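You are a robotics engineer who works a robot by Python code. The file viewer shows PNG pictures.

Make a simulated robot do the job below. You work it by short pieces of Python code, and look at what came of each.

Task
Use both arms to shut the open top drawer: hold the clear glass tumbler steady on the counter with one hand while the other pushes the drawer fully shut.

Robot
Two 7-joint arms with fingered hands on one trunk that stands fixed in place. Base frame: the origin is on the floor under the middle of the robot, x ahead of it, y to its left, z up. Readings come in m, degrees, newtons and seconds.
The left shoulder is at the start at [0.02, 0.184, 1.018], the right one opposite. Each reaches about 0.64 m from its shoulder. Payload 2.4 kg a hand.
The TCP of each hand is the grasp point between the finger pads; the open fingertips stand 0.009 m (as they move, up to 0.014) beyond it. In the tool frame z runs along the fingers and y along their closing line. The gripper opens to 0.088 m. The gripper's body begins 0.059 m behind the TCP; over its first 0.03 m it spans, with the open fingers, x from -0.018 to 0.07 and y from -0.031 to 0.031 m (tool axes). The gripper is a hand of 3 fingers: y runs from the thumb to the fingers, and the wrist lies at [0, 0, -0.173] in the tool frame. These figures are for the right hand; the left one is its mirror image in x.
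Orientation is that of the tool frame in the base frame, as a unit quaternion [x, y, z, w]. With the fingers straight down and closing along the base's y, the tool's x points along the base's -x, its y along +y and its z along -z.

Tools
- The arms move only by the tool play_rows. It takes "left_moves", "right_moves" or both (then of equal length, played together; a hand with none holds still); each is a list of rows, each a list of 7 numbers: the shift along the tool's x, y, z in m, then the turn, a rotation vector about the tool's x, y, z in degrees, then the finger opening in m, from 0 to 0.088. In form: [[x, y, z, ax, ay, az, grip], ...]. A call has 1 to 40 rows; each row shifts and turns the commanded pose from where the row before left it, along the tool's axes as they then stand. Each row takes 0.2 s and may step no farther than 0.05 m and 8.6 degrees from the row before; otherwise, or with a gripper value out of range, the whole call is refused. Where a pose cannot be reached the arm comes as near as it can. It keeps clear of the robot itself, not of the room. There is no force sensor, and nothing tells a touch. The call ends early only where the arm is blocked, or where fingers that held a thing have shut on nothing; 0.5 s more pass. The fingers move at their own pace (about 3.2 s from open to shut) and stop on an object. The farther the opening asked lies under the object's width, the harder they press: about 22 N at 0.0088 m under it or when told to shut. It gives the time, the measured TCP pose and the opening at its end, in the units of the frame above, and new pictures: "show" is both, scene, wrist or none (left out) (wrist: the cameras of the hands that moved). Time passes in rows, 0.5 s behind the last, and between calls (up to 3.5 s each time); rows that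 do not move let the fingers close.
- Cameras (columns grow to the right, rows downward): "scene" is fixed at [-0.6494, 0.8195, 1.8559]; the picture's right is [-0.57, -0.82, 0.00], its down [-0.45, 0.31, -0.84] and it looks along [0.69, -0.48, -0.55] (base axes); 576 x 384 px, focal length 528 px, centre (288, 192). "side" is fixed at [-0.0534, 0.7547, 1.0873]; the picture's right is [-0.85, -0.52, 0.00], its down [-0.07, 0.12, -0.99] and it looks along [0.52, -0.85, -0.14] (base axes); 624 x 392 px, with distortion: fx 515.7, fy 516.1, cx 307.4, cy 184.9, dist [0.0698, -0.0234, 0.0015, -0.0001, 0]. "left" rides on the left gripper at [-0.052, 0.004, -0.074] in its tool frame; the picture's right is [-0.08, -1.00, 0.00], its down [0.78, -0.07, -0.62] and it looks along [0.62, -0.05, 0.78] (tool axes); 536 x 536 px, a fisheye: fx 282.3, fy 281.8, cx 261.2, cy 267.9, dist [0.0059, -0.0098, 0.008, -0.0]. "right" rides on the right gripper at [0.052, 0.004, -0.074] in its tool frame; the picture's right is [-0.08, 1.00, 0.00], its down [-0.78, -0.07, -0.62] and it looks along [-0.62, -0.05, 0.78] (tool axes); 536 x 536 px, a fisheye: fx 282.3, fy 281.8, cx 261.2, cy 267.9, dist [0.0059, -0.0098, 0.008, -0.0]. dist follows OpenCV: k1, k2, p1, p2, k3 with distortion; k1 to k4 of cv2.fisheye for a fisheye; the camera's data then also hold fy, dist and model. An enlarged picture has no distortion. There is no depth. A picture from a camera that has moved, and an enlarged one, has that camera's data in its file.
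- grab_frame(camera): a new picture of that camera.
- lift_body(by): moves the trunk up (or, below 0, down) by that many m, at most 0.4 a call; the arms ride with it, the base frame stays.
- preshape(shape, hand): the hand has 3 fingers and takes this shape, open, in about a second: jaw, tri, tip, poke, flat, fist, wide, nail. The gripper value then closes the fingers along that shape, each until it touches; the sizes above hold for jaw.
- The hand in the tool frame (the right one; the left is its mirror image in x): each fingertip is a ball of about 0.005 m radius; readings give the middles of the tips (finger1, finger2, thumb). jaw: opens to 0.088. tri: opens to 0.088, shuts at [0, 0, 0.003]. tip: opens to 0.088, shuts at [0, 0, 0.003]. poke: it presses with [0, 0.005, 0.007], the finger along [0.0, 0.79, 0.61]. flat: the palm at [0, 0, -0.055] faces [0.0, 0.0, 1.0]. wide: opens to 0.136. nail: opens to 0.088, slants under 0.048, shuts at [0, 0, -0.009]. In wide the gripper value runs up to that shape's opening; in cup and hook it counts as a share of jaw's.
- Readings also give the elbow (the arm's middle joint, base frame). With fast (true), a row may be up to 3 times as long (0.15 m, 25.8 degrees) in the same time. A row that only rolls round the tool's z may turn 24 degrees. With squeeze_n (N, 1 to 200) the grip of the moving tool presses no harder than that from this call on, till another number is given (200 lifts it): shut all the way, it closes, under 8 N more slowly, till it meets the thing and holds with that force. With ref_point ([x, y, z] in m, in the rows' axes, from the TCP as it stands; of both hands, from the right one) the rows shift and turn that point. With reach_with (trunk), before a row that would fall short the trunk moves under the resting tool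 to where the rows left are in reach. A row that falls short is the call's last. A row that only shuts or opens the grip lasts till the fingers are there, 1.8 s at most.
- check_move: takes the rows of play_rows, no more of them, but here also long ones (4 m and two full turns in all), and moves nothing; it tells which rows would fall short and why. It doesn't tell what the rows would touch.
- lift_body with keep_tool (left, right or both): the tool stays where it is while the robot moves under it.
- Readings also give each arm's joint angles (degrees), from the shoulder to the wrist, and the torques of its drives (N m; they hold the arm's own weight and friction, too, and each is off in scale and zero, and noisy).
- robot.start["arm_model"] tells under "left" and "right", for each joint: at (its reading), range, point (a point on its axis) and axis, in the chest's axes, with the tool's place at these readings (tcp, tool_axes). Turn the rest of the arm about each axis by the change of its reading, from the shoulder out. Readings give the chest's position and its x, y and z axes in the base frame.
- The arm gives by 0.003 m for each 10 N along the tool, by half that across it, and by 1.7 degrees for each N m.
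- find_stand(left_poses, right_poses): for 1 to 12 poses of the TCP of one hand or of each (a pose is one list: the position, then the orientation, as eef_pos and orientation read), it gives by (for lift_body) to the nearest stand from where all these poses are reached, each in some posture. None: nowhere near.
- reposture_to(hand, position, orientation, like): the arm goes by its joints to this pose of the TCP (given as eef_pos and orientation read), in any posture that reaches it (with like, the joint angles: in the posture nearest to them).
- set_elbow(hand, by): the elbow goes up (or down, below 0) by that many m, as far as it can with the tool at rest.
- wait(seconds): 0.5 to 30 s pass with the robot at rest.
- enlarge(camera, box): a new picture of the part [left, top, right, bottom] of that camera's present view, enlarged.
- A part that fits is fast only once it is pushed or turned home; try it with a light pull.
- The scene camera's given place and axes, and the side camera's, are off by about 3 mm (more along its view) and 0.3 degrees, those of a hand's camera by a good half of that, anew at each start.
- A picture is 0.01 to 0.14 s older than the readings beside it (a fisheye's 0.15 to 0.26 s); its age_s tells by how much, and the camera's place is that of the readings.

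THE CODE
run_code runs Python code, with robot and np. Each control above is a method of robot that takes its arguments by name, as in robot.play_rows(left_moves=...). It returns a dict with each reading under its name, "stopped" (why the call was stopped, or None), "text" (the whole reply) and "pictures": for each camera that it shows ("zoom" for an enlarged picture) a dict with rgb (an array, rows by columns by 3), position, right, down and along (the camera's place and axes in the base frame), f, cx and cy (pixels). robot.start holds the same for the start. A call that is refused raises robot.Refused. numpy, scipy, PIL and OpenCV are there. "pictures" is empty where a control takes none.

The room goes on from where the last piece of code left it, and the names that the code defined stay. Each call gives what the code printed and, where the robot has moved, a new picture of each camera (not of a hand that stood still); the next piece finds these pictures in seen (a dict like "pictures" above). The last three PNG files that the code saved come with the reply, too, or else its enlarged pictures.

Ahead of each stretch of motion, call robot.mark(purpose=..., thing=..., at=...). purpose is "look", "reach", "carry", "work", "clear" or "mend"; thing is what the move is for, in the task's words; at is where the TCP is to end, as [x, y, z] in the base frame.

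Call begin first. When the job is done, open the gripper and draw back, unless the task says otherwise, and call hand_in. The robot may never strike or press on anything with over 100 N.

Request:
begin()

```text
The code runs in /workdir/runs/start0.
t: 0.0
left_eef_pos: [0.2999, 0.2817, 1.1659]
left_orientation: [0.0, 1.0, 0.0, 0.001]
left_finger_gap: 0.0878
left_shape: jaw
left_fingertips: [[-0.0076, 0.0491, 0.0024], [0.0083, 0.0489, 0.0038], [-0.0008, -0.0501, 0.0027]]
left_joint angles: [160.6, 0.4, -30.9, 51.7, 10.2, -110.9, 64.1]
left_joint torques: [4.78, -1.02, -0.68, -1.97, 0.01, -0.01, 0.0]
left_elbow: [0.1219, 0.1988, 1.237]
right_eef_pos: [0.3221, -0.0378, 1.1266]
right_orientation: [0.0, 1.0, 0.0, -0.001]
right_finger_gap: 0.0882
right_shape: jaw
right_fingertips: [[0.0075, 0.0491, 0.004], [-0.0074, 0.0482, 0.004], [0.0001, -0.0505, 0.0037]]
right_joint angles: [152.2, -4.7, 39.9, 49.8, -14.6, -105.1, -55.9]
right_joint torques: [5.38, 1.73, 0.18, -2.11, 0.03, 0.04, 0.05]
right_elbow: [0.1466, -0.1474, 1.219]
trunk travel left (down, up): [-0.232, 0.598]
chest position: [-0.0001, 0.0002, 1.0184]
chest axes: [[1.0, -0.0002, -0.0002], [0.0002, 1.0, -0.0001], [0.0002, 0.0001, 1.0]]
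at 0 s; pictures: scene, right, left, side
```

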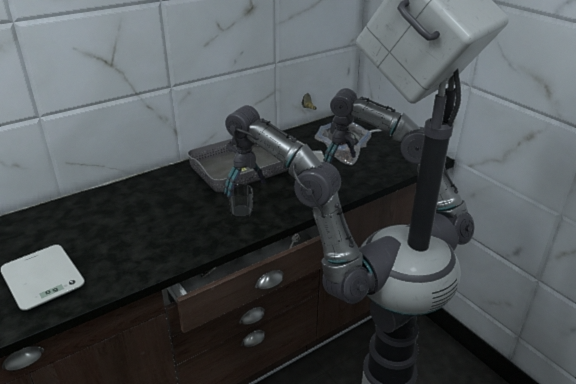

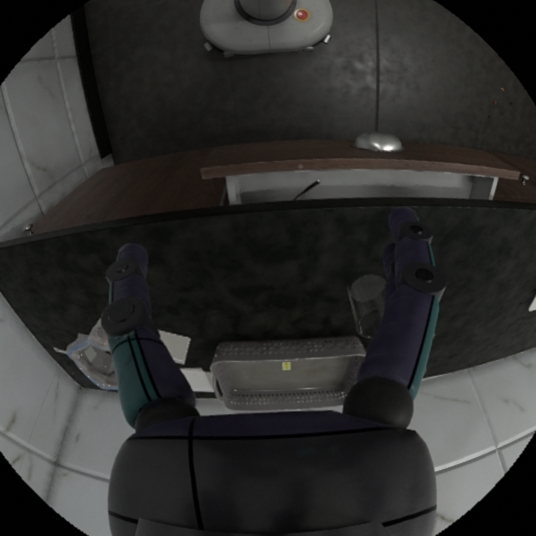

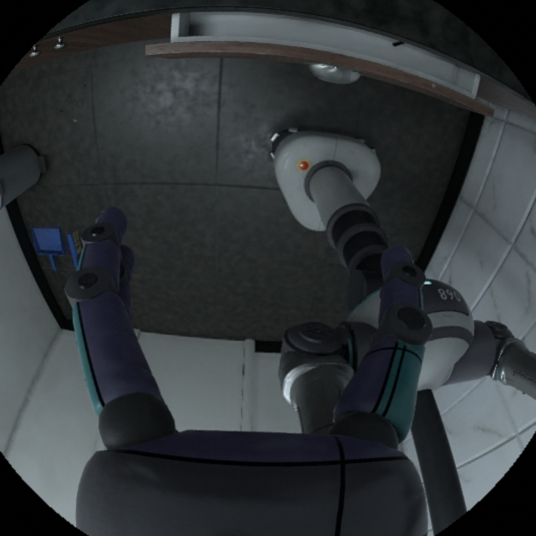

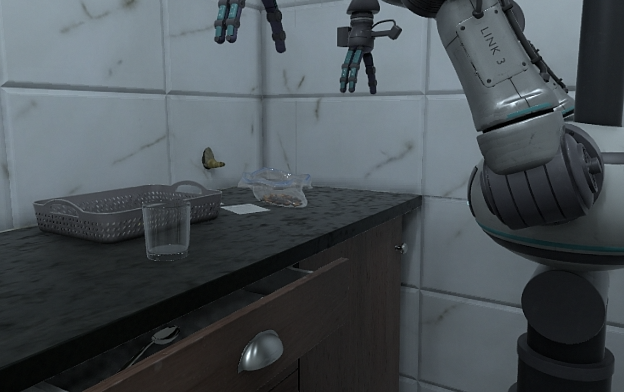

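```python
from PIL import Image
import json
print(robot.start.keys())
print(json.dumps(robot.start['arm_model']))
for k,v in robot.start['pictures'].items():
    print(k,{a:b for a,b in v.items() if a!='rgb'})
Z={}
Z['s1']=robot.enlarge(camera='side',box=[110,170,230,280])['pictures']['zoom']
Z['s2']=robot.enlarge(camera='side',box=[40,230,380,392])['pictures']['zoom']
Z['c1']=robot.enlarge(camera='scene',box=[150,170,350,350])['pictures']['zoom']
for k,v in Z.items():
    print(k,v['rgb'].shape,{a:b for a,b in v.items() if a!='rgb'})
    Image.fromarray((255*(v['rgb']/255.)**0.6).astype(np.uint8)).save(k+'.png')
```

```text
dict_keys(['stopped', 'text', 't', 'left_eef_pos', 'left_orientation', 'left_finger_gap', 'left_shape', 'left_fingertips', 'left_joint angles', 'left_joint torques', 'left_elbow', 'right_eef_pos', 'right_orientation', 'right_finger_gap', 'right_shape', 'right_fingertips', 'right_joint angles', 'right_joint torques', 'right_elbow', 'trunk travel left (down, up)', 'chest position', 'chest axes', 'pictures', 'arm_model'])
{"left": {"at": [160.57, 0.42, -30.9, 51.69, 10.18, -110.94, 64.11], "range": [[-66.0, 170.0], [-23.0, 147.0], [-147.0, 147.0], [2.0, 144.0], [-164.0, 164.0], [-115.0, 115.0], [-172.0, 172.0]], "point": [[0.0198, 0.1231, 0.0002], [0.0198, 0.1843, 0.0002], [0.0436, 0.1848, 0.0679], [0.1205, 0.1994, 0.2183], [0.1735, 0.22, 0.2677], [0.2997, 0.2812, 0.3214], [0.2997, 0.2812, 0.2664]], "axis": [[0.0, -1.0, -0.0001], [-0.9431, 0.0, 0.3324], [-0.3324, -0.0073, -0.9431], [-0.4865, 0.858, 0.1648], [-0.8401, -0.4075, -0.3581], [0.4364, -0.8998, 0.0002], [-0.0007, -0.0001, 1.0]], "slides": [false, false, false, false, false, false, false], "tcp": [0.2998, 0.2812, 0.1483], "tool_axes": [[-1.0, 0.0003, -0.0007], [0.0003, 1.0, 0.0001], [0.0007, 0.0001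, -1.0]]}, "right": {"at": [152.24, -4.7, 39.88, 49.83, -14.56, -105.09, -55.94], "range": [[-66.0, 170.0], [-23.0, 147.0], [-147.0, 147.0], [2.0, 144.0], [-164.0, 164.0], [-115.0, 115.0], [-172.0, 172.0]], "point": [[0.0198, -0.1232, 0.0002], [0.0198, -0.1844, 0.0002], [0.0531, -0.1785, 0.0635], [0.1479, -0.1481, 0.2006], [0.2026, -0.119, 0.2435], [0.3227, -0.0377, 0.2826], [0.3227, -0.0377, 0.2276]], "axis": [[0.0, -1.0, -0.0001], [0.885, 0.0, -0.4655], [0.464, 0.0819, 0.8821], [-0.5967, 0.7648, 0.2429], [0.7996, 0.5411, 0.2605], [0.5605, -0.8281, -0.0002], [0.0001, 0.0003, -1.0]], "slides": [false, false, false, false, false, false, false], "tcp": [0.3227, -0.0377, 0.1096], "tool_axes": [[-1.0, -0.0006, -0.0001], [-0.0006, 1.0, 0.0003], [0.0001, 0.0003, -1.0]]}}
scene {'position': array([-0.6494,  0.8195,  1.8559]), 'right': array([-0.5716, -0.8205,  0.    ]), 'down': array([-0.4482,  0.3122, -0.8377]), 'along': array([ 0.6873, -0.4788, -0.5462]), 'f': 527.5, 'cx': 288.0, 'cy': 192.0, 'age_s': 0.091}
right {'position': array([ 0.27  , -0.0319,  1.2013]), 'right': array([ 8.310e-02,  9.965e-01, -5.000e-04]), 'down': array([ 0.7811, -0.0648,  0.621 ]), 'along': array([ 0.6189, -0.052 , -0.7838]), 'f': 282.3, 'cx': 261.2, 'cy': 267.9, 'fy': 281.8, 'dist': array([ 0.0059, -0.0098,  0.008 , -0.    ]), 'model': 'fisheye', 'age_s': 0.218}
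left {'position': array([0.354 , 0.2838, 1.2413]), 'right': array([ 8.340e-02, -9.965e-01,  1.000e-04]), 'down': array([-0.7817, -0.0653,  0.6203]), 'along': array([-0.6182, -0.0518, -0.7844]), 'f': 282.3, 'cx': 261.2, 'cy': 267.9, 'fy': 281.8, 'dist': array([ 0.0059, -0.0098,  0.008 , -0.    ]), 'model': 'fisheye', 'age_s': 0.173}
side {'position': array([-0.0534,  0.7547,  1.0873]), 'right': array([-0.854 , -0.5202,  0.    ]), 'down': array([-0.0729,  0.1197, -0.9901]), 'along': array([ 0.5151, -0.8456, -0.1401]), 'f': 515.7, 'cx': 307.4, 'cy': 184.9, 'fy': 516.1, 'dist': array([ 0.0698, -0.0234,  0.0015, -0.0001,  0.    ]), 'model': 'radial', 'age_s': 0.106}
s1 (388, 624, 3) {'position': array([-0.0534,  0.7547,  1.0873]), 'right': array([-0.854 , -0.5202,  0.    ]), 'down': array([-0.0729,  0.1197, -0.9901]), 'along': array([ 0.5151, -0.8456, -0.1401]), 'f': 1829.4, 'cx': 795.4, 'cy': 52.7, 'age_s': 0.106}
s2 (388, 624, 3) {'position': array([-0.0534,  0.7547,  1.0873]), 'right': array([-0.854 , -0.5202,  0.    ]), 'down': array([-0.0729,  0.1197, -0.9901]), 'along': array([ 0.5151, -0.8456, -0.1401]), 'f': 960.0, 'cx': 489.1, 'cy': 4.0, 'age_s': 0.106}
c1 (384, 576, 3) {'position': array([-0.6494,  0.8195,  1.8559]), 'right': array([-0.5716, -0.8205,  0.    ]), 'down': array([-0.4482,  0.3122, -0.8377]), 'along': array([ 0.6873, -0.4788, -0.5462]), 'f': 1125.4, 'cx': 369.1, 'cy': 46.9, 'age_s': 0.091}
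at 0 s; pictures: s1.png, s2.png, c1.png
```

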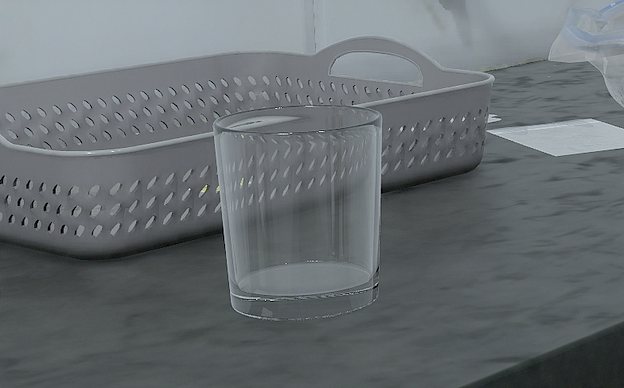

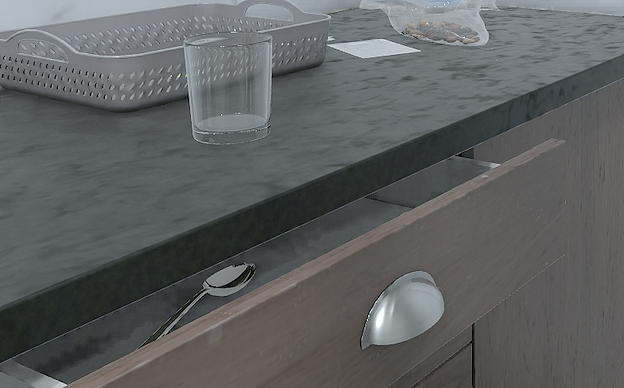

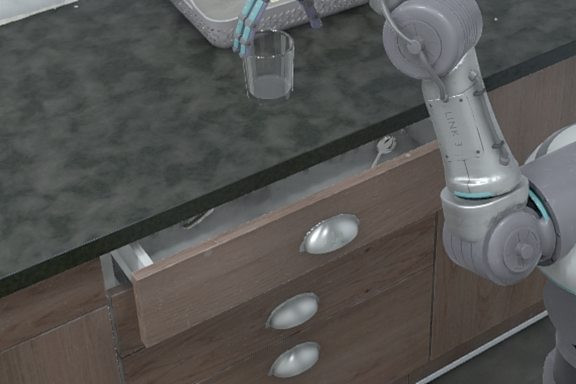

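```python
def zoom(name,cam,box,g=0.6):
    v=robot.enlarge(camera=cam,box=box)['pictures']['zoom']
    Z[name]=v
    print(name,v['rgb'].shape,{a:b for a,b in v.items() if a!='rgb'})
    Image.fromarray((255*(v['rgb']/255.)**g).astype(np.uint8)).save(name+'.png')
zoom('c2','scene',[205,172,277,224])
zoom('r1','right',[180,110,400,240])
zoom('l1','left',[130,0,380,110])
```

```text
c2 (384, 576, 3) {'position': array([-0.6494,  0.8195,  1.8559]), 'right': array([-0.5716, -0.8205,  0.    ]), 'down': array([-0.4482,  0.3122, -0.8377]), 'along': array([ 0.6873, -0.4788, -0.5462]), 'f': 3895.5, 'cx': 635.1, 'cy': 147.7, 'age_s': 0.091}
r1 (536, 536, 3) {'position': array([ 0.27  , -0.0319,  1.2013]), 'right': array([ 8.310e-02,  9.965e-01, -5.000e-04]), 'down': array([ 0.7811, -0.0648,  0.621 ]), 'along': array([ 0.6189, -0.052 , -0.7838]), 'f': 570.6, 'cx': 189.3, 'cy': 493.6, 'age_s': 0.218}
l1 (536, 536, 3) {'position': array([0.354 , 0.2838, 1.2413]), 'right': array([ 8.340e-02, -9.965e-01,  1.000e-04]), 'down': array([-0.7817, -0.0653,  0.6203]), 'along': array([-0.6182, -0.0518, -0.7844]), 'f': 369.5, 'cx': 284.2, 'cy': 674.5, 'age_s': 0.173}
at 0 s; pictures: c2.png, r1.png, l1.png
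```

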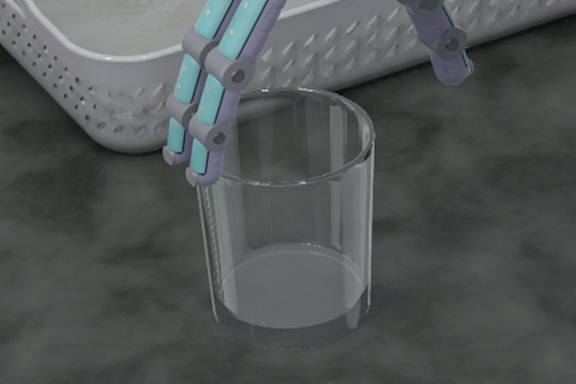

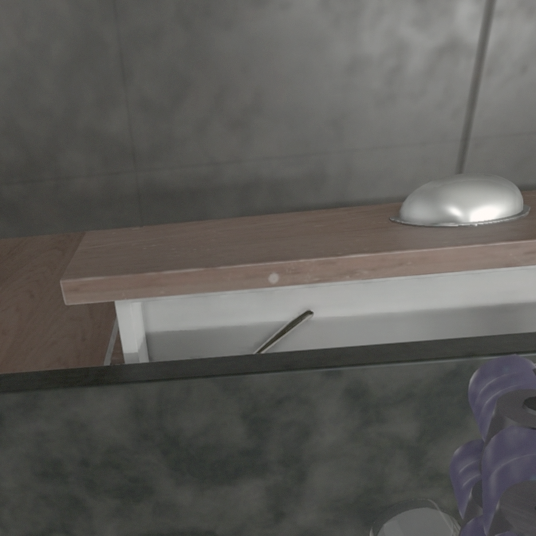

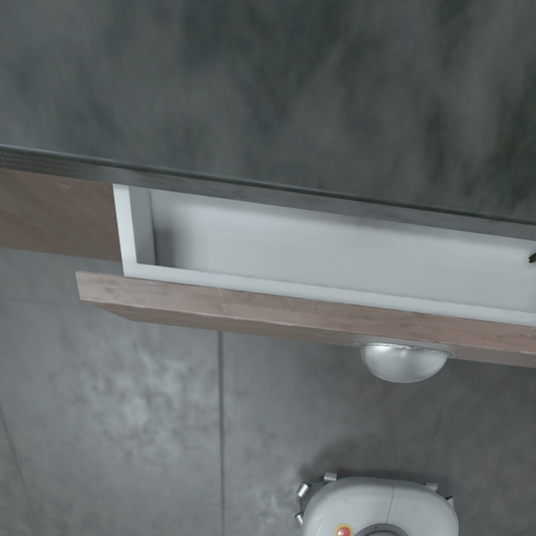

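```python
zoom('r2','right',[340,110,536,230])
zoom('r3','right',[320,255,420,355])
zoom('l2','left',[330,15,520,135])
```

```text
r2 (536, 536, 3) {'position': array([ 0.27  , -0.0319,  1.2013]), 'right': array([ 8.310e-02,  9.965e-01, -5.000e-04]), 'down': array([ 0.7811, -0.0648,  0.621 ]), 'along': array([ 0.6189, -0.052 , -0.7838]), 'f': 362.6, 'cx': -104.7, 'cy': 477.3, 'age_s': 0.218}
r3 (536, 536, 3) {'position': array([ 0.27  , -0.0319,  1.2013]), 'right': array([ 8.310e-02,  9.965e-01, -5.000e-04]), 'down': array([ 0.7811, -0.0648,  0.621 ]), 'along': array([ 0.6189, -0.052 , -0.7838]), 'f': 1210.9, 'cx': -256.0, 'cy': 81.3, 'age_s': 0.218}
l2 (536, 536, 3) {'position': array([0.354 , 0.2838, 1.2413]), 'right': array([ 8.340e-02, -9.965e-01,  1.000e-04]), 'down': array([-0.7817, -0.0653,  0.6203]), 'along': array([-0.6182, -0.0518, -0.7844]), 'f': 285.8, 'cx': -77.1, 'cy': 612.6, 'age_s': 0.173}
at 0 s; pictures: r2.png, r3.png, l2.png
```

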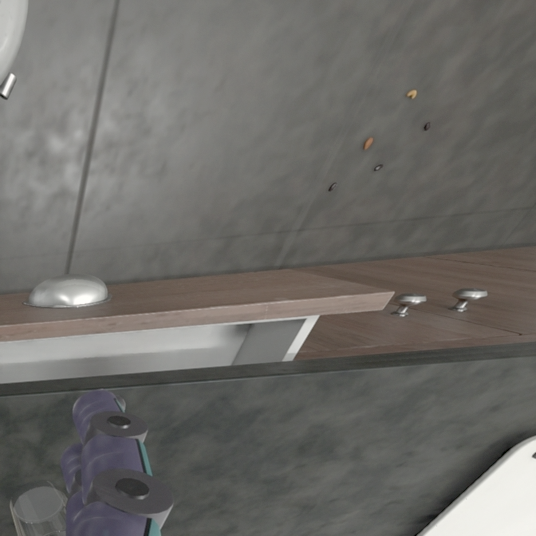

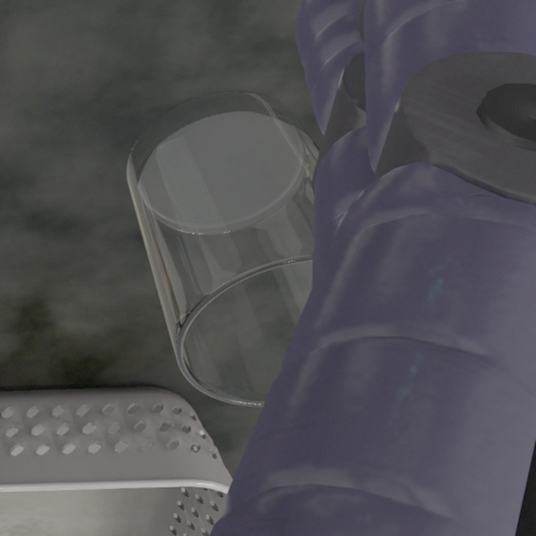

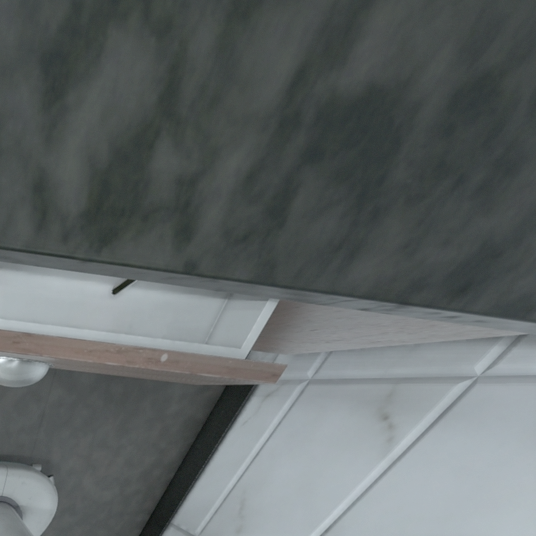

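```python
import cv2
def ray(v,u,w):
    if v.get('model')=='fisheye':
        K=np.array([[v['f'],0,v['cx']],[0,v['fy'],v['cy']],[0,0,1]])
        x,y=cv2.fisheye.undistortPoints(np.array([[[u,w]]],float),K,np.array(v['dist']))[0,0]
    elif v.get('model')=='radial':
        K=np.array([[v['f'],0,v['cx']],[0,v['fy'],v['cy']],[0,0,1]])
        x,y=cv2.undistortPoints(np.array([[[u,w]]],float),K,np.array(v['dist']))[0,0]
    else:
        x=(u-v['cx'])/v['f'];y=(w-v['cy'])/v['f']
    d=v['along']+x*v['right']+y*v['down']
    return np.array(v['position']),d/np.linalg.norm(d)
def tri(*obs):
    A=np.zeros((3,3));b=np.zeros(3);rs=[]
    for n,u,w in obs:
        p,d=ray(Z[n],u,w);M=np.eye(3)-np.outer(d,d);A+=M;b+=M@p;rs.append((p,M))
    X=np.linalg.solve(A,b)
    return X.round(4),[round(float(np.linalg.norm(M@(X-p))),4) for p,M in rs]
def onpl(n,u,w,ax,val):
    p,d=ray(Z[n],u,w);return (p+d*(val-p[ax])/d[ax]).round(4)
def proj(v,P):
    P=np.atleast_2d(P)-v['position'];c=np.stack([P@v['right'],P@v['down'],P@v['along']],1)
    if v.get('model'):
        K=np.array([[v['f'],0,v['cx']],[0,v['fy'],v['cy']],[0,0,1]])
        if v['model']=='fisheye': return cv2.fisheye.projectPoints(c[None],np.zeros(3),np.zeros(3),K,np.array(v['dist']))[0].reshape(-1,2)
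        return cv2.projectPoints(c,np.zeros(3),np.zeros(3),K,np.array(v['dist']))[0].reshape(-1,2)
    return c[:,:2]/c[:,2:]*v['f']+[v['cx'],v['cy']]
for k,v in robot.start['pictures'].items(): Z[k+'0']=v
print('rim c',tri(('s1',298,119),('c2',286,135)))
print('inner bottom',tri(('s1',305,279),('c2',292,286),('r3',222,171)))
print('drawer top outer R',tri(('s2',566,141),('r1',61,280),('l2',276,383)))
print('drawer top inner R',tri(('s2',552,138),('r1',65,304),('l2',287,365)))
print('drawer top outer L',tri(('c1',136,279),('l1',80,300),('r2',394,292)))
print('drawer top inner L',tri(('c1',131,273),('l1',75,271),('r2',383,310)))
print('drawer bottom outer L',tri(('c1',147,347),('l1',131,320),('r2',290,268)))
print('drawer bottom outer R',tri(('s2',565,254),('r1',85,232)))
print('dot',tri(('s2',484,178),('r1',273,278),('l2',164,357)))
print('handle L',tri(('s2',362,348),('r1',530,209),('c1',300,251)))
print('handle R',tri(('r1',390,218),('l1',455,352)))
```

```text
rim c (array([0.6135, 0.1269, 0.9292]), [0.0008, 0.0008])
inner bottom (array([0.6104, 0.1293, 0.8495]), [0.0009, 0.0009, 0.0016])
drawer top outer R (array([ 0.3917, -0.1329,  0.8021]), [0.0018, 0.0021, 0.0034])
drawer top inner R (array([ 0.4082, -0.1331,  0.8023]), [0.0012, 0.0015, 0.0024])
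drawer top outer L (array([0.3936, 0.4604, 0.8015]), [0.0024, 0.0007, 0.0024])
drawer top inner L (array([0.41  , 0.4608, 0.8008]), [0.0011, 0.0013, 0.0015])
drawer bottom outer L (array([0.3921, 0.4599, 0.6758]), [0.0023, 0.0028, 0.0032])
drawer bottom outer R (array([ 0.3911, -0.1327,  0.6746]), [0.0, 0.0])
dot (array([0.4031, 0.013 , 0.8006]), [0.0019, 0.002, 0.0032])
handle L (array([0.3895, 0.2173, 0.7251]), [0.0017, 0.0021, 0.0004])
handle R (array([0.3903, 0.11  , 0.7326]), [0.0032, 0.0032])
at 0 s; pictures: none, as the robot has not moved
```

```python
from scipy.optimize import least_squares
th=np.linspace(0,2*np.pi,720)
def circ(c,r): return np.stack([c[0]+r*np.cos(th),c[1]+r*np.sin(th),c[2]+0*th],1)
def fitc(obs,x0):
    def f(p):
        return [np.min(np.linalg.norm(proj(Z[n],circ(p[:3],p[3]))-[u,w],axis=1))/Z[n]['f']*np.linalg.norm(p[:3]-Z[n]['position'])*1000 for n,u,w in obs]
    r=least_squares(f,x0,diff_step=1e-4);return r.x.round(4),np.round(r.fun,1)
print(fitc([('s1',213,124),('s1',382,116),('s1',300,105),('s1',290,135),('c2',375,135),('c2',285,87),('c2',290,186),('r3',175,350),('r3',250,406),('r3',290,257)],[.612,.128,.929,.04]))
print(fitc([('s1',231,303),('s1',379,295),('s1',300,321),('c2',295,350),('c2',217,315),('c2',369,305),('r3',127,170),('r3',230,91)],[.612,.128,.84,.036]))
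for n,u,w in [('s2',0,306),('s2',620,56),('s2',300,186),('c1',0,273),('c1',300,155),('r1',0,392),('r1',450,361),('l1',0,146),('l1',536,222)]:
    print('counter edge',n,onpl(n,u,w,2,0.839))
for n,u,w in [('s2',0,362),('s2',620,79),('c1',0,297),('r1',0,374),('l1',0,167)]:
    print('counter lower edge',n,onpl(n,u,w,0,0.458))
print('2nd drawer TL',onpl('c1',110,294,1,0.46),onpl('c1',121,358,1,0.46))
print('R edge',onpl('s2',472,342,1,-0.133),onpl('s2',473,385,1,-0.133),onpl('c1',437,213,1,-0.133),onpl('c1',430,360,1,-0.133))
print('basket',onpl('s1',100,259,2,.839),onpl('s1',480,168,2,.839),onpl('c2',130,153,2,.839),onpl('c2',576,20,2,.839),onpl('r3',160,390,2,.839),onpl('r3',0,392,2,.839))
print('basket rim',tri(('s1',90,154),('c2',110,58)), onpl('r3',0,488,2,.895))
print('spoon',tri(('s2',230,277),('c1',198,215)))
zoom('c3','scene',[150,270,222,340]);zoom('c4','scene',[262,215,334,263]);zoom('s3','side',[270,235,374,300])
```

```text
(array([0.6114, 0.129 , 0.9296, 0.0401]), array([0.2, 0.6, 0.7, 0.1, 0.3, 0.5, 0.5, 0.2, 0.6, 0.8]))
(array([0.6114, 0.1293, 0.8392, 0.0349]), array([1. , 0.4, 0.8, 0.6, 1. , 0.3, 0.3, 0.4]))
counter edge s2 [0.4565 0.4562 0.839 ]
counter edge s2 [ 0.4525 -0.4117  0.839 ]
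counter edge s2 [0.4537 0.209  0.839 ]
counter edge c1 [0.4674 0.6103 0.839 ]
counter edge c1 [0.453 0.173 0.839]
counter edge r1 [ 0.4532 -0.1822  0.839 ]
counter edge r1 [0.4555 0.1314 0.839 ]
counter edge l1 [0.4589 0.4783 0.839 ]
counter edge l1 [0.4572 0.1142 0.839 ]
counter lower edge s2 [0.458  0.4578 0.8051]
counter lower edge s2 [ 0.458  -0.4259  0.8043]
counter lower edge c1 [0.458  0.619  0.8096]
counter lower edge r1 [ 0.458  -0.1941  0.7995]
counter lower edge l1 [0.458  0.4976 0.8064]
2nd drawer TL [0.5208 0.46   0.6701] [0.5218 0.46   0.5346]
R edge [ 0.5107 -0.133   0.5411] [ 0.5094 -0.133   0.4879] [ 0.5094 -0.133   0.5328] [ 0.5112 -0.133   0.1548]
basket [0.7667 0.129  0.839 ] [ 0.7531 -0.1629  0.839 ] [0.7641 0.1284 0.839 ] [ 0.7437 -0.1148  0.839 ] [0.7602 0.1267 0.839 ] [0.7555 0.0505 0.839 ]
basket rim (array([0.7581, 0.1378, 0.8989]), [0.0004, 0.0004]) [0.7485 0.041  0.895 ]
spoon (array([0.4015, 0.3509, 0.8384]), [0.0161, 0.0161])
c3 (384, 576, 3) {'position': array([-0.6494,  0.8195,  1.8559]), 'right': array([-0.5716, -0.8205,  0.    ]), 'down': array([-0.4482,  0.3122, -0.8377]), 'along': array([ 0.6873, -0.4788, -0.5462]), 'f': 2893.8, 'cx': 847.5, 'cy': -427.9, 'age_s': 0.091}
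c4 (384, 576, 3) {'position': array([-0.6494,  0.8195,  1.8559]), 'right': array([-0.5716, -0.8205,  0.    ]), 'down': array([-0.4482,  0.3122, -0.8377]), 'along': array([ 0.6873, -0.4788, -0.5462]), 'f': 4220.1, 'cx': 208.0, 'cy': -184.0, 'age_s': 0.091}
s3 (388, 624, 3) {'position': array([-0.0534,  0.7547,  1.0873]), 'right': array([-0.854 , -0.5202,  0.    ]), 'down': array([-0.0729,  0.1197, -0.9901]), 'along': array([ 0.5151, -0.8456, -0.1401]), 'f': 3099.6, 'cx': 224.2, 'cy': -299.9, 'age_s': 0.106}
at 0 s; pictures: c3.png, c4.png, s3.png
```

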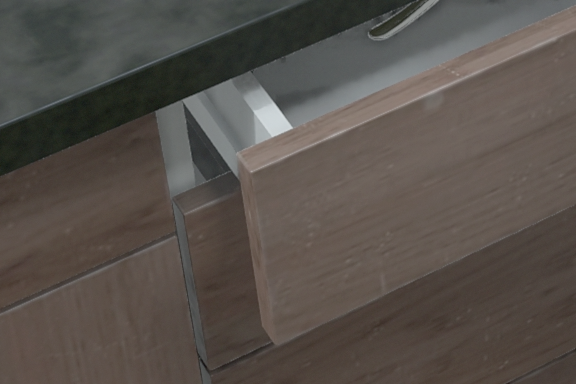

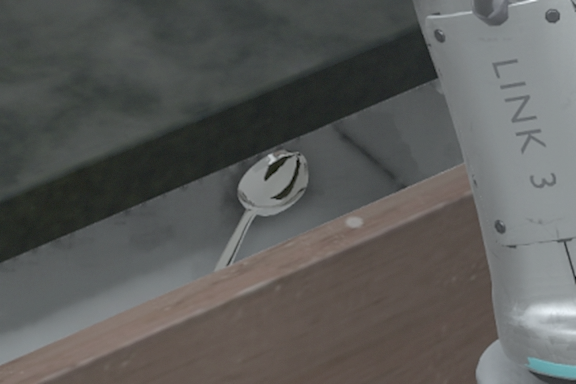

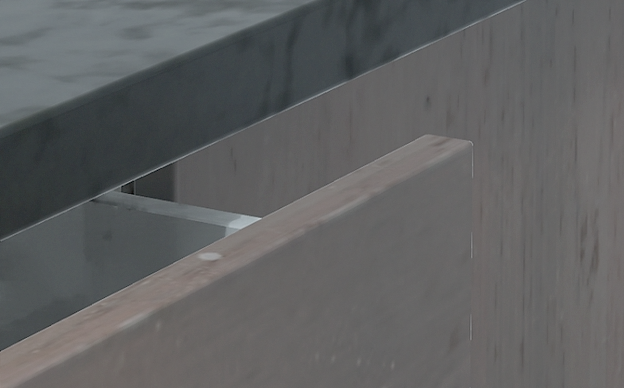

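```python
from scipy.spatial.transform import Rotation as R, Slerp
print('spoon handle tip',tri(('r1',312,313),('l2',114,291)))
print('spoon bowls on z .70',onpl('c4',272,182,2,.70),onpl('s2',230,277,2,.70),onpl('c3',372,35,2,.70),onpl('s2',145,342,2,.70))
print('2nd drawer',onpl('c3',184,214,1,0.46),onpl('c3',184,214,2,0.672),onpl('c3',252,171,1,0.46),onpl('c3',275,345,1,0.46), onpl('s3',176,180,1,-0.135))
def ori(pitch,yaw):
    return R.from_euler('z',yaw,degrees=True)*R.from_euler('y',90+pitch,degrees=True)
def rows_from(p0,r0,poses,grips):
    out=[];p=np.array(p0,float);r=r0
    if np.isscalar(grips): grips=[grips]*len(poses)
    for (q,s),g in zip(poses,grips):
        out.append([*map(float,r.inv().apply(np.array(q)-p)),*map(float,(r.inv()*s).as_rotvec(degrees=True)),float(g)]);p=np.array(q,float);r=s
    return out
def bez(P,t):
    P=[np.array(p,float) for p in P]
    while len(P)>1: P=[a*(1-t)+b*t for a,b in zip(P[:-1],P[1:])]
    return P[0]
def ease(n):
    t=np.arange(1,n+1)/n; return 0.7*(3*t**2-2*t**3)+0.3*t
def path(P,r0,r1,n,rf=1.0):
    sl=Slerp([0,1],R.concatenate([r0,r1]))
    return [(bez(P,t),sl(min(1,t/rf))) for t in ease(n)]
S=robot.start
pL0=np.array(S['left_eef_pos']);rL0=R.from_quat(S['left_orientation'])
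pR0=np.array(S['right_eef_pos']);rR0=R.from_quat(S['right_orientation'])
G=np.array([0.6114,0.129,0.893])
rL=ori(10,-8);zL=rL.apply([0,0,1])
gL=G+0.003*zL; preL=G-0.075*zL
rR=ori(18,12);preR=np.array([0.362,0.02,0.742]);endR=np.array([0.515,0.02,0.742])
PL=path([pL0,pL0+[0.08,-0.05,-0.1],preL-0.07*zL,preL],rL0,rL,16,0.95)
PR=path([pR0,pR0+[0.01,0.01,-0.13],preR+[-0.03,0,0.05],preR],rR0,rR,16,0.95)
mL=rows_from(pL0,rL0,PL+[(gL,rL),(gL,rL)],0.088);mR=rows_from(pR0,rR0,PR+[(preR,rR),(endR,rR)],0.088)
print(np.round(mL,3),np.round(mR,3))
print(robot.check_move(left_moves=mL,right_moves=mR)['text'])
print(robot.find_stand(left_poses=[[*gL,*rL.as_quat()]],right_poses=[[*preR,*rR.as_quat()],[*endR,*rR.as_quat()]])['text'])
zoom('s4','side',[200,0,410,110])
```

```text
spoon handle tip (array([0.4637, 0.0576, 0.7191]), [0.0021, 0.0021])
spoon bowls on z .70 [ 0.5456 -0.0475  0.7   ] [0.6124 0.1382 0.7   ] [0.5563 0.3198 0.7   ] [0.5771 0.2657 0.7   ]
2nd drawer [0.5179 0.46   0.6674] [0.5133 0.4614 0.672 ] [0.3941 0.46   0.8015] [0.4004 0.46   0.6684] [ 0.5083 -0.135   0.7686]
[[-6.000e-03 -4.000e-03  8.000e-03  1.570e-01 -2.234e+00  1.860e-01
   8.800e-02]
 [-9.000e-03 -6.000e-03  1.300e-02  2.410e-01 -3.439e+00  2.870e-01
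   8.800e-02]
 [-1.100e-02 -9.000e-03  1.800e-02  3.130e-01 -4.472e+00  3.730e-01
   8.800e-02]
 [-1.200e-02 -1.000e-02  2.400e-02  3.740e-01 -5.333e+00  4.450e-01
   8.800e-02]
 [-1.100e-02 -1.200e-02  2.800e-02  4.220e-01 -6.021e+00  5.020e-01
   8.800e-02]
 [-9.000e-03 -1.300e-02  3.200e-02  4.580e-01 -6.538e+00  5.450e-01
   8.800e-02]
 [-6.000e-03 -1.300e-02  3.400e-02  4.820e-01 -6.882e+00  5.740e-01
   8.800e-02]
 [-2.000e-03 -1.300e-02  3.400e-02  4.940e-01 -7.054e+00  5.880e-01
   8.800e-02]
 [ 1.000e-03 -1.200e-02  3.300e-02  4.940e-01 -7.054e+00  5.880e-01
   8.800e-02]
 [ 3.000e-03 -1.000e-02  3.000e-02  4.820e-01 -6.882e+00  5.740e-01
   8.800e-02]
 [ 4.000e-03 -8.000e-03  2.600e-02  4.580e-01 -6.538e+00  5.450e-01
   8.800e-02]
 [ 4.000e-03 -6.000e-03  2.200e-02  4.220e-01 -6.021e+00  5.020e-01
   8.800e-02]
 [ 3.000e-03 -4.000e-03  1.700e-02  3.740e-01 -5.333e+00  4.450e-01
   8.800e-02]
 [ 2.000e-03 -2.000e-03  1.300e-02  3.130e-01 -4.472e+00  3.730e-01
   8.800e-02]
 [ 1.000e-03 -1.000e-03  9.000e-03  1.030e-01 -1.476e+00  1.230e-01
   8.800e-02]
 [ 0.000e+00 -0.000e+00  6.000e-03  0.000e+00  0.000e+00  0.000e+00
   8.800e-02]
 [ 0.000e+00 -0.000e+00  7.800e-02 -0.000e+00  0.000e+00 -0.000e+00
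   8.800e-02]
 [ 0.000e+00  0.000e+00  0.000e+00  0.000e+00  0.000e+00  0.000e+00
   8.800e-02]] [[-1.000e-03  1.000e-03  1.100e-02 -2.110e-01 -2.012e+00 -2.910e-01
   8.800e-02]
 [-1.000e-03  2.000e-03  1.700e-02 -3.250e-01 -3.098e+00 -4.480e-01
   8.800e-02]
 [ 1.000e-03  2.000e-03  2.300e-02 -4.220e-01 -4.028e+00 -5.820e-01
   8.800e-02]
 [ 3.000e-03  3.000e-03  2.800e-02 -5.030e-01 -4.804e+00 -6.940e-01
   8.800e-02]
 [ 6.000e-03  4.000e-03  3.200e-02 -5.690e-01 -5.424e+00 -7.840e-01
   8.800e-02]
 [ 1.000e-02  5.000e-03  3.500e-02 -6.170e-01 -5.889e+00 -8.510e-01
   8.800e-02]
 [ 1.400e-02  5.000e-03  3.500e-02 -6.500e-01 -6.199e+00 -8.960e-01
   8.800e-02]
 [ 1.700e-02  5.000e-03  3.400e-02 -6.660e-01 -6.354e+00 -9.190e-01
   8.800e-02]
 [ 2.000e-02  5.000e-03  3.100e-02 -6.660e-01 -6.354e+00 -9.190e-01
   8.800e-02]
 [ 2.000e-02  4.000e-03  2.600e-02 -6.500e-01 -6.199e+00 -8.960e-01
   8.800e-02]
 [ 1.900e-02  3.000e-03  2.100e-02 -6.170e-01 -5.889e+00 -8.510e-01
   8.800e-02]
 [ 1.700e-02  2.000e-03  1.700e-02 -5.690e-01 -5.424e+00 -7.840e-01
   8.800e-02]
 [ 1.300e-02  1.000e-03  1.200e-02 -5.030e-01 -4.804e+00 -6.940e-01
   8.800e-02]
 [ 1.000e-02  0.000e+00  9.000e-03 -4.220e-01 -4.028e+00 -5.820e-01
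   8.800e-02]
 [ 6.000e-03 -0.000e+00  6.000e-03 -1.390e-01 -1.329e+00 -1.920e-01
   8.800e-02]
 [ 3.000e-03 -0.000e+00  4.000e-03  0.000e+00  0.000e+00  0.000e+00
   8.800e-02]
 [ 0.000e+00  0.000e+00  0.000e+00 -0.000e+00 -0.000e+00 -0.000e+00
   8.800e-02]
 [-4.600e-02 -3.200e-02  1.420e-01  0.000e+00  0.000e+00  0.000e+00
   8.800e-02]]
every row is in reach
left fingertips at the last pose, as now bent (base frame): [[0.625, 0.176, 0.9], [0.622, 0.177, 0.884], [0.61, 0.078, 0.892]]
right fingertips at the last pose, as now bent (base frame): [[0.508, 0.068, 0.734], [0.512, 0.07, 0.75], [0.53, -0.028, 0.742]]
by: -0.1
s4 (388, 624, 3) {'position': array([-0.0534,  0.7547,  1.0873]), 'right': array([-0.854 , -0.5202,  0.    ]), 'down': array([-0.0729,  0.1197, -0.9901]), 'along': array([ 0.5151, -0.8456, -0.1401]), 'f': 1538.5, 'cx': 319.0, 'cy': 579.2, 'age_s': 0.106}
at 0 s; pictures: scene, side, s4.png
```

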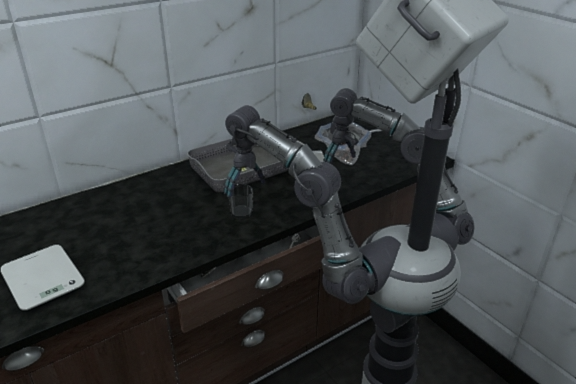

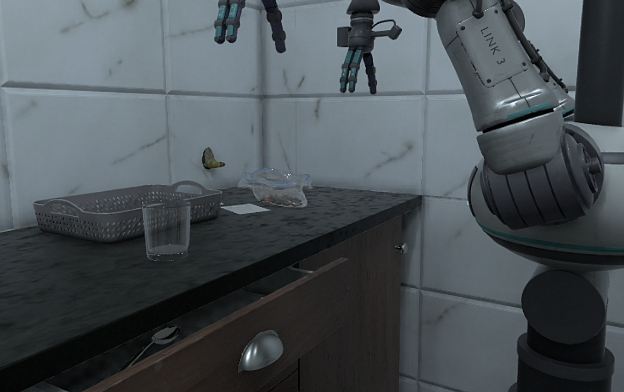

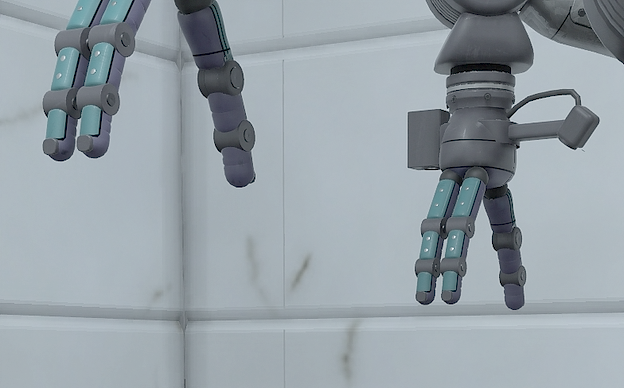

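```python
rR=ori(10,0);preR=np.array([0.365,0.03,0.718]);endR=np.array([0.515,0.03,0.718])
print(robot.find_stand(left_poses=[[*gL,*rL.as_quat()]],right_poses=[[*preR,*rR.as_quat()],[*endR,*rR.as_quat()]])['text'])
robot.mark(purpose='reach',thing='clear glass tumbler',at=[float(x) for x in gL])
robot.preshape(shape='wide',hand='left')
robot.preshape(shape='fist',hand='right')
S=robot.lift_body(by=-0.1);print(S['text'])
pL0=np.array(S['left_eef_pos']);rL0=R.from_quat(S['left_orientation'])
pR0=np.array(S['right_eef_pos']);rR0=R.from_quat(S['right_orientation'])
PL=path([pL0,pL0+[0.07,-0.05,-0.06],preL-0.07*zL,preL],rL0,rL,15,0.97)
PR=path([pR0,pR0+[0.015,0.01,-0.1],preR+[-0.02,0,0.05],preR],rR0,rR,15,0.97)
mL=rows_from(pL0,rL0,PL+[(gL,rL),(gL,rL)],0.12);mR=rows_from(pR0,rR0,PR+[(preR,rR),(endR,rR)],0.0)
print(robot.check_move(left_moves=mL,right_moves=mR)['text'])
```

```text
by: -0.1
t: 4.3
left_eef_pos: [0.3009, 0.2807, 1.0658]
left_orientation: [0.0, 1.0, 0.0, 0.001]
left_finger_gap: 0.136
left_shape: wide
left_fingertips: [[-0.0075, 0.072, -0.0117], [0.0086, 0.0716, -0.012], [-0.0003, -0.0726, -0.0142]]
left_joint angles: [160.5, 0.5, -30.7, 51.4, 10.1, -111.1, 64.3]
left_joint torques: [5.2, -1.54, -0.81, -1.87, 0.01, 0.07, -0.03]
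left_elbow: [0.1197, 0.1989, 1.1331]
right_eef_pos: [0.323, -0.038, 1.0281]
right_orientation: [0.0, 1.0, 0.0, -0.001]
right_finger_gap: 0.0
right_shape: fist
right_fingertips: [[0.0086, -0.0227, -0.061], [-0.0076, -0.0245, -0.062], [-0.0005, 0.0015, -0.0074]]
right_joint angles: [152.2, -5.0, 39.5, 49.1, -14.2, -105.5, -56.3]
right_joint torques: [4.99, 1.63, 0.12, -1.74, 0.01, 0.14, 0.07]
right_elbow: [0.1463, -0.1472, 1.119]
trunk travel left (down, up): [-0.132, 0.698]
chest position: [-0.0002, -0.0001, 0.9173]
chest axes: [[1.0, 0.0, -0.0002], [0.0, 1.0, -0.0001], [0.0002, 0.0001, 1.0]]
every row is in reach
left fingertips at the last pose, as now bent (base frame): [[0.613, 0.202, 0.902], [0.61, 0.202, 0.887], [0.589, 0.059, 0.895]]
right fingertips at the last pose, as now bent (base frame): [[0.454, 0.008, 0.721], [0.456, 0.007, 0.737], [0.509, 0.032, 0.719]]
at 4 s; pictures: scene, right, left, side
```

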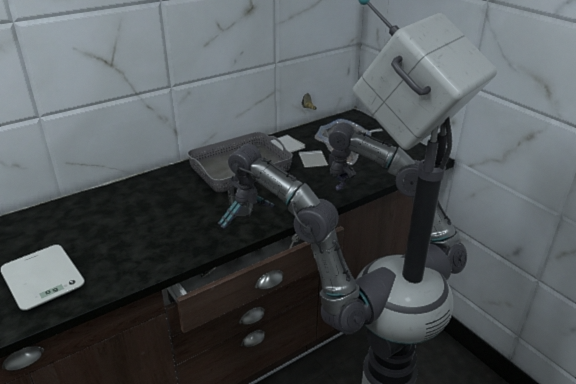

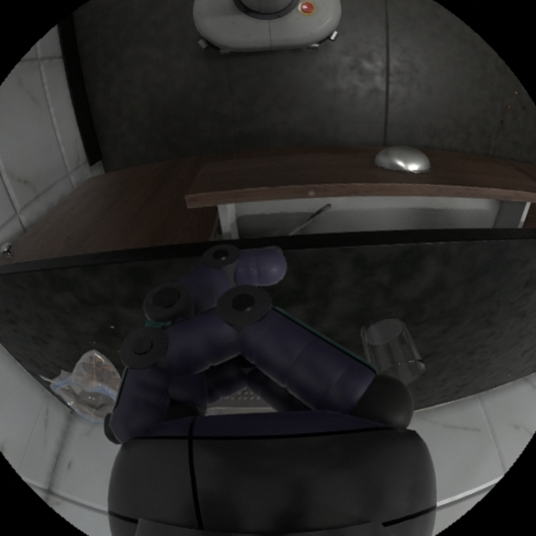

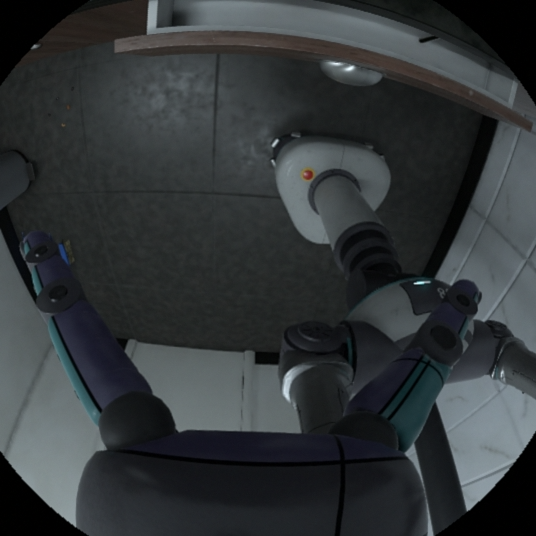

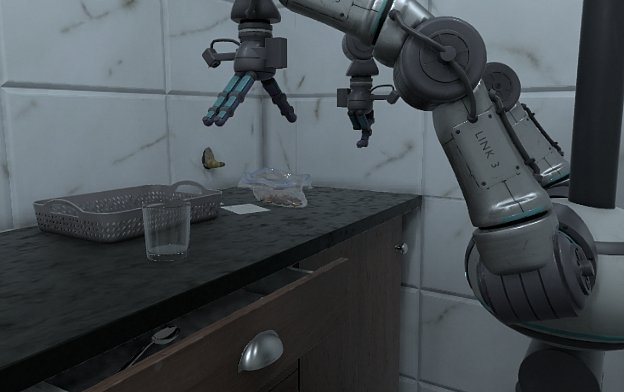

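```python
robot.mark(purpose='reach',thing='clear glass tumbler (left hand), top drawer (right hand)',at=[float(x) for x in preL])
mL=rows_from(pL0,rL0,PL,0.12);mR=rows_from(pR0,rR0,PR,0.0)
S=robot.play_rows(left_moves=mL,right_moves=mR);print(S['text']);print(preL,rL.as_quat(),preR,rR.as_quat())
```

```text
t: 8.0
left_eef_pos: [0.5374, 0.1408, 0.9061]
left_orientation: [0.054, 0.764, -0.043, 0.641]
left_finger_gap: 0.1215
left_shape: wide
left_fingertips: [[-0.0079, 0.065, -0.0067], [0.0073, 0.0643, -0.0074], [-0.0002, -0.0662, -0.0079]]
left_joint angles: [130.8, 22.9, 30.5, 95.2, 7.0, 36.9, 47.3]
left_joint torques: [8.01, -0.68, 1.31, -1.46, -0.06, 0.15, -0.03]
left_elbow: [0.2074, 0.2645, 1.0456]
right_eef_pos: [0.3642, 0.031, 0.7183]
right_orientation: [-0.002, 0.765, 0.001, 0.644]
right_finger_gap: 0.0
right_shape: fist
right_fingertips: [[0.0086, -0.0227, -0.061], [-0.0076, -0.0245, -0.062], [0.0008, -0.0014, -0.007]]
right_joint angles: [100.4, -22.5, 35.7, 103.8, -150.3, -97.9, 64.0]
right_joint torques: [5.86, 0.99, 0.85, -0.51, -0.11, -0.09, 0.09]
right_elbow: [0.2355, -0.08, 0.9345]
left joints allow a turn about the tool's z of: [300.0, -230.0]
right joints allow a turn about the tool's z of: [120.0, -230.0]
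trunk travel left (down, up): [-0.132, 0.698]
chest position: [0.0002, 0.0007, 0.9192]
chest axes: [[1.0, 0.0, -0.0002], [0.0, 1.0, -0.0001], [0.0002, 0.0001, 1.0]]
[0.53825822 0.13927941 0.90602361] [ 0.05343656  0.7641784  -0.0448386   0.64122181] [0.365 0.03  0.718] [0.         0.76604444 0.         0.64278761]
at 8 s; pictures: scene, right, left, side
```

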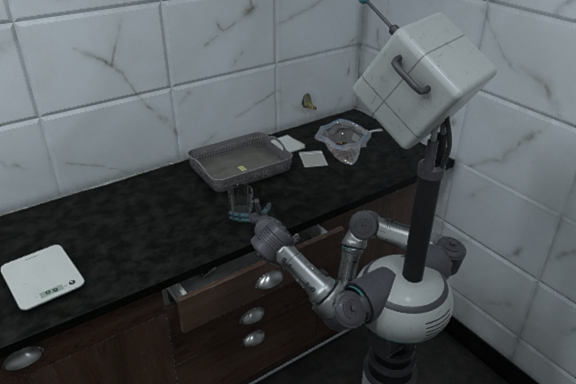

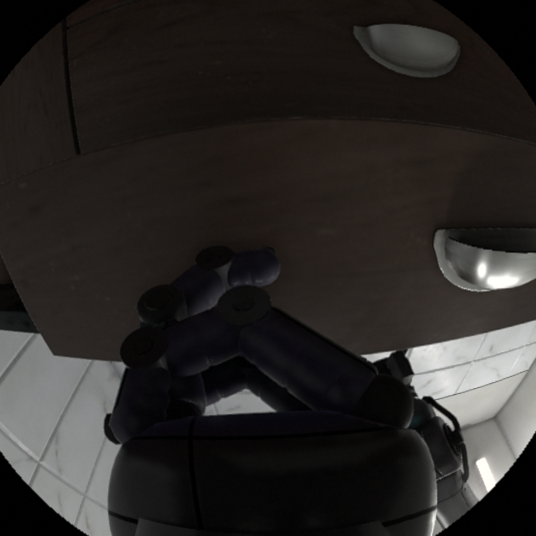

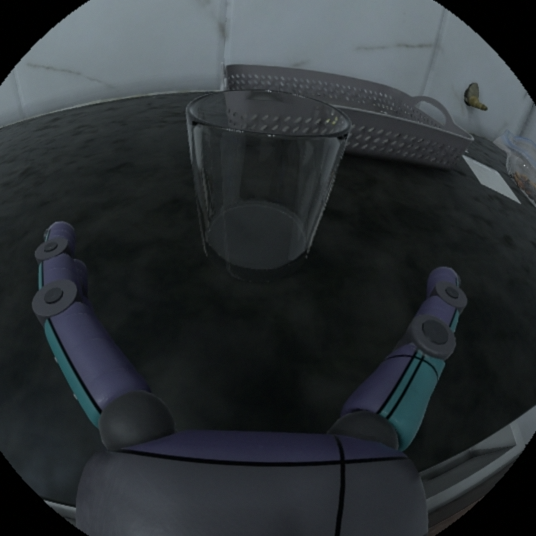

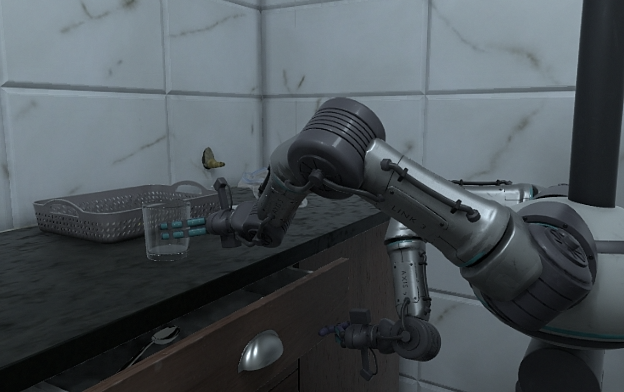

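```python
def over(name,pts,g=0.6):
    im=(255*(Z[name]['rgb']/255.)**g).astype(np.uint8).copy()
    for u,w in proj(Z[name],pts): cv2.circle(im,(int(round(u)),int(round(w))),1,(255,0,0),-1)
    Image.fromarray(im).save(name+'.png')
glass=np.vstack([circ([0.6114,0.129,0.9296],.0401)[::20],circ([0.6114,0.129,0.8392],.035)[::20]])
zoom('l3','left',[165,80,370,290]);over('l3',glass)
zoom('s5','side',[130,160,310,280]);over('s5',glass)
zoom('r4','right',[30,0,330,220],0.45)
mL=rows_from(preL,rL,path([preL,gL],rL,rL,8),0.1);mR=rows_from(preR,rR,path([preR,endR],rR,rR,8),0.0)
print(robot.check_move(left_moves=mL,right_moves=mR)['text'])
```

```text
l3 (536, 536, 3) {'position': array([0.4743, 0.1529, 0.9703]), 'right': array([-0.1245, -0.989 ,  0.08  ]), 'down': array([-0.751 ,  0.0412, -0.659 ]), 'along': array([ 0.6485, -0.142 , -0.7479]), 'f': 582.6, 'cx': 249.7, 'cy': 487.7, 'age_s': 0.193}
s5 (388, 624, 3) {'position': array([-0.0534,  0.7547,  1.0873]), 'right': array([-0.854 , -0.5202,  0.    ]), 'down': array([-0.0729,  0.1197, -0.9901]), 'along': array([ 0.5151, -0.8456, -0.1401]), 'f': 1674.2, 'cx': 593.3, 'cy': 80.7, 'age_s': 0.092}
r4 (536, 536, 3) {'position': array([0.2843, 0.0349, 0.6794]), 'right': array([0.0114, 0.9966, 0.0823]), 'down': array([-0.4791, -0.0668,  0.8752]), 'along': array([ 0.8777, -0.0494,  0.4767]), 'f': 213.3, 'cx': 457.2, 'cy': 457.2, 'age_s': 0.238}
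every row is in reach
left fingertips at the last pose, as now bent (base frame): [[0.617, 0.194, 0.902], [0.614, 0.195, 0.886], [0.596, 0.065, 0.894]]
right fingertips at the last pose, as now bent (base frame): [[0.454, 0.008, 0.721], [0.456, 0.007, 0.737], [0.509, 0.03, 0.719]]
at 8 s; pictures: scene, side, l3.png, s5.png, r4.png
```

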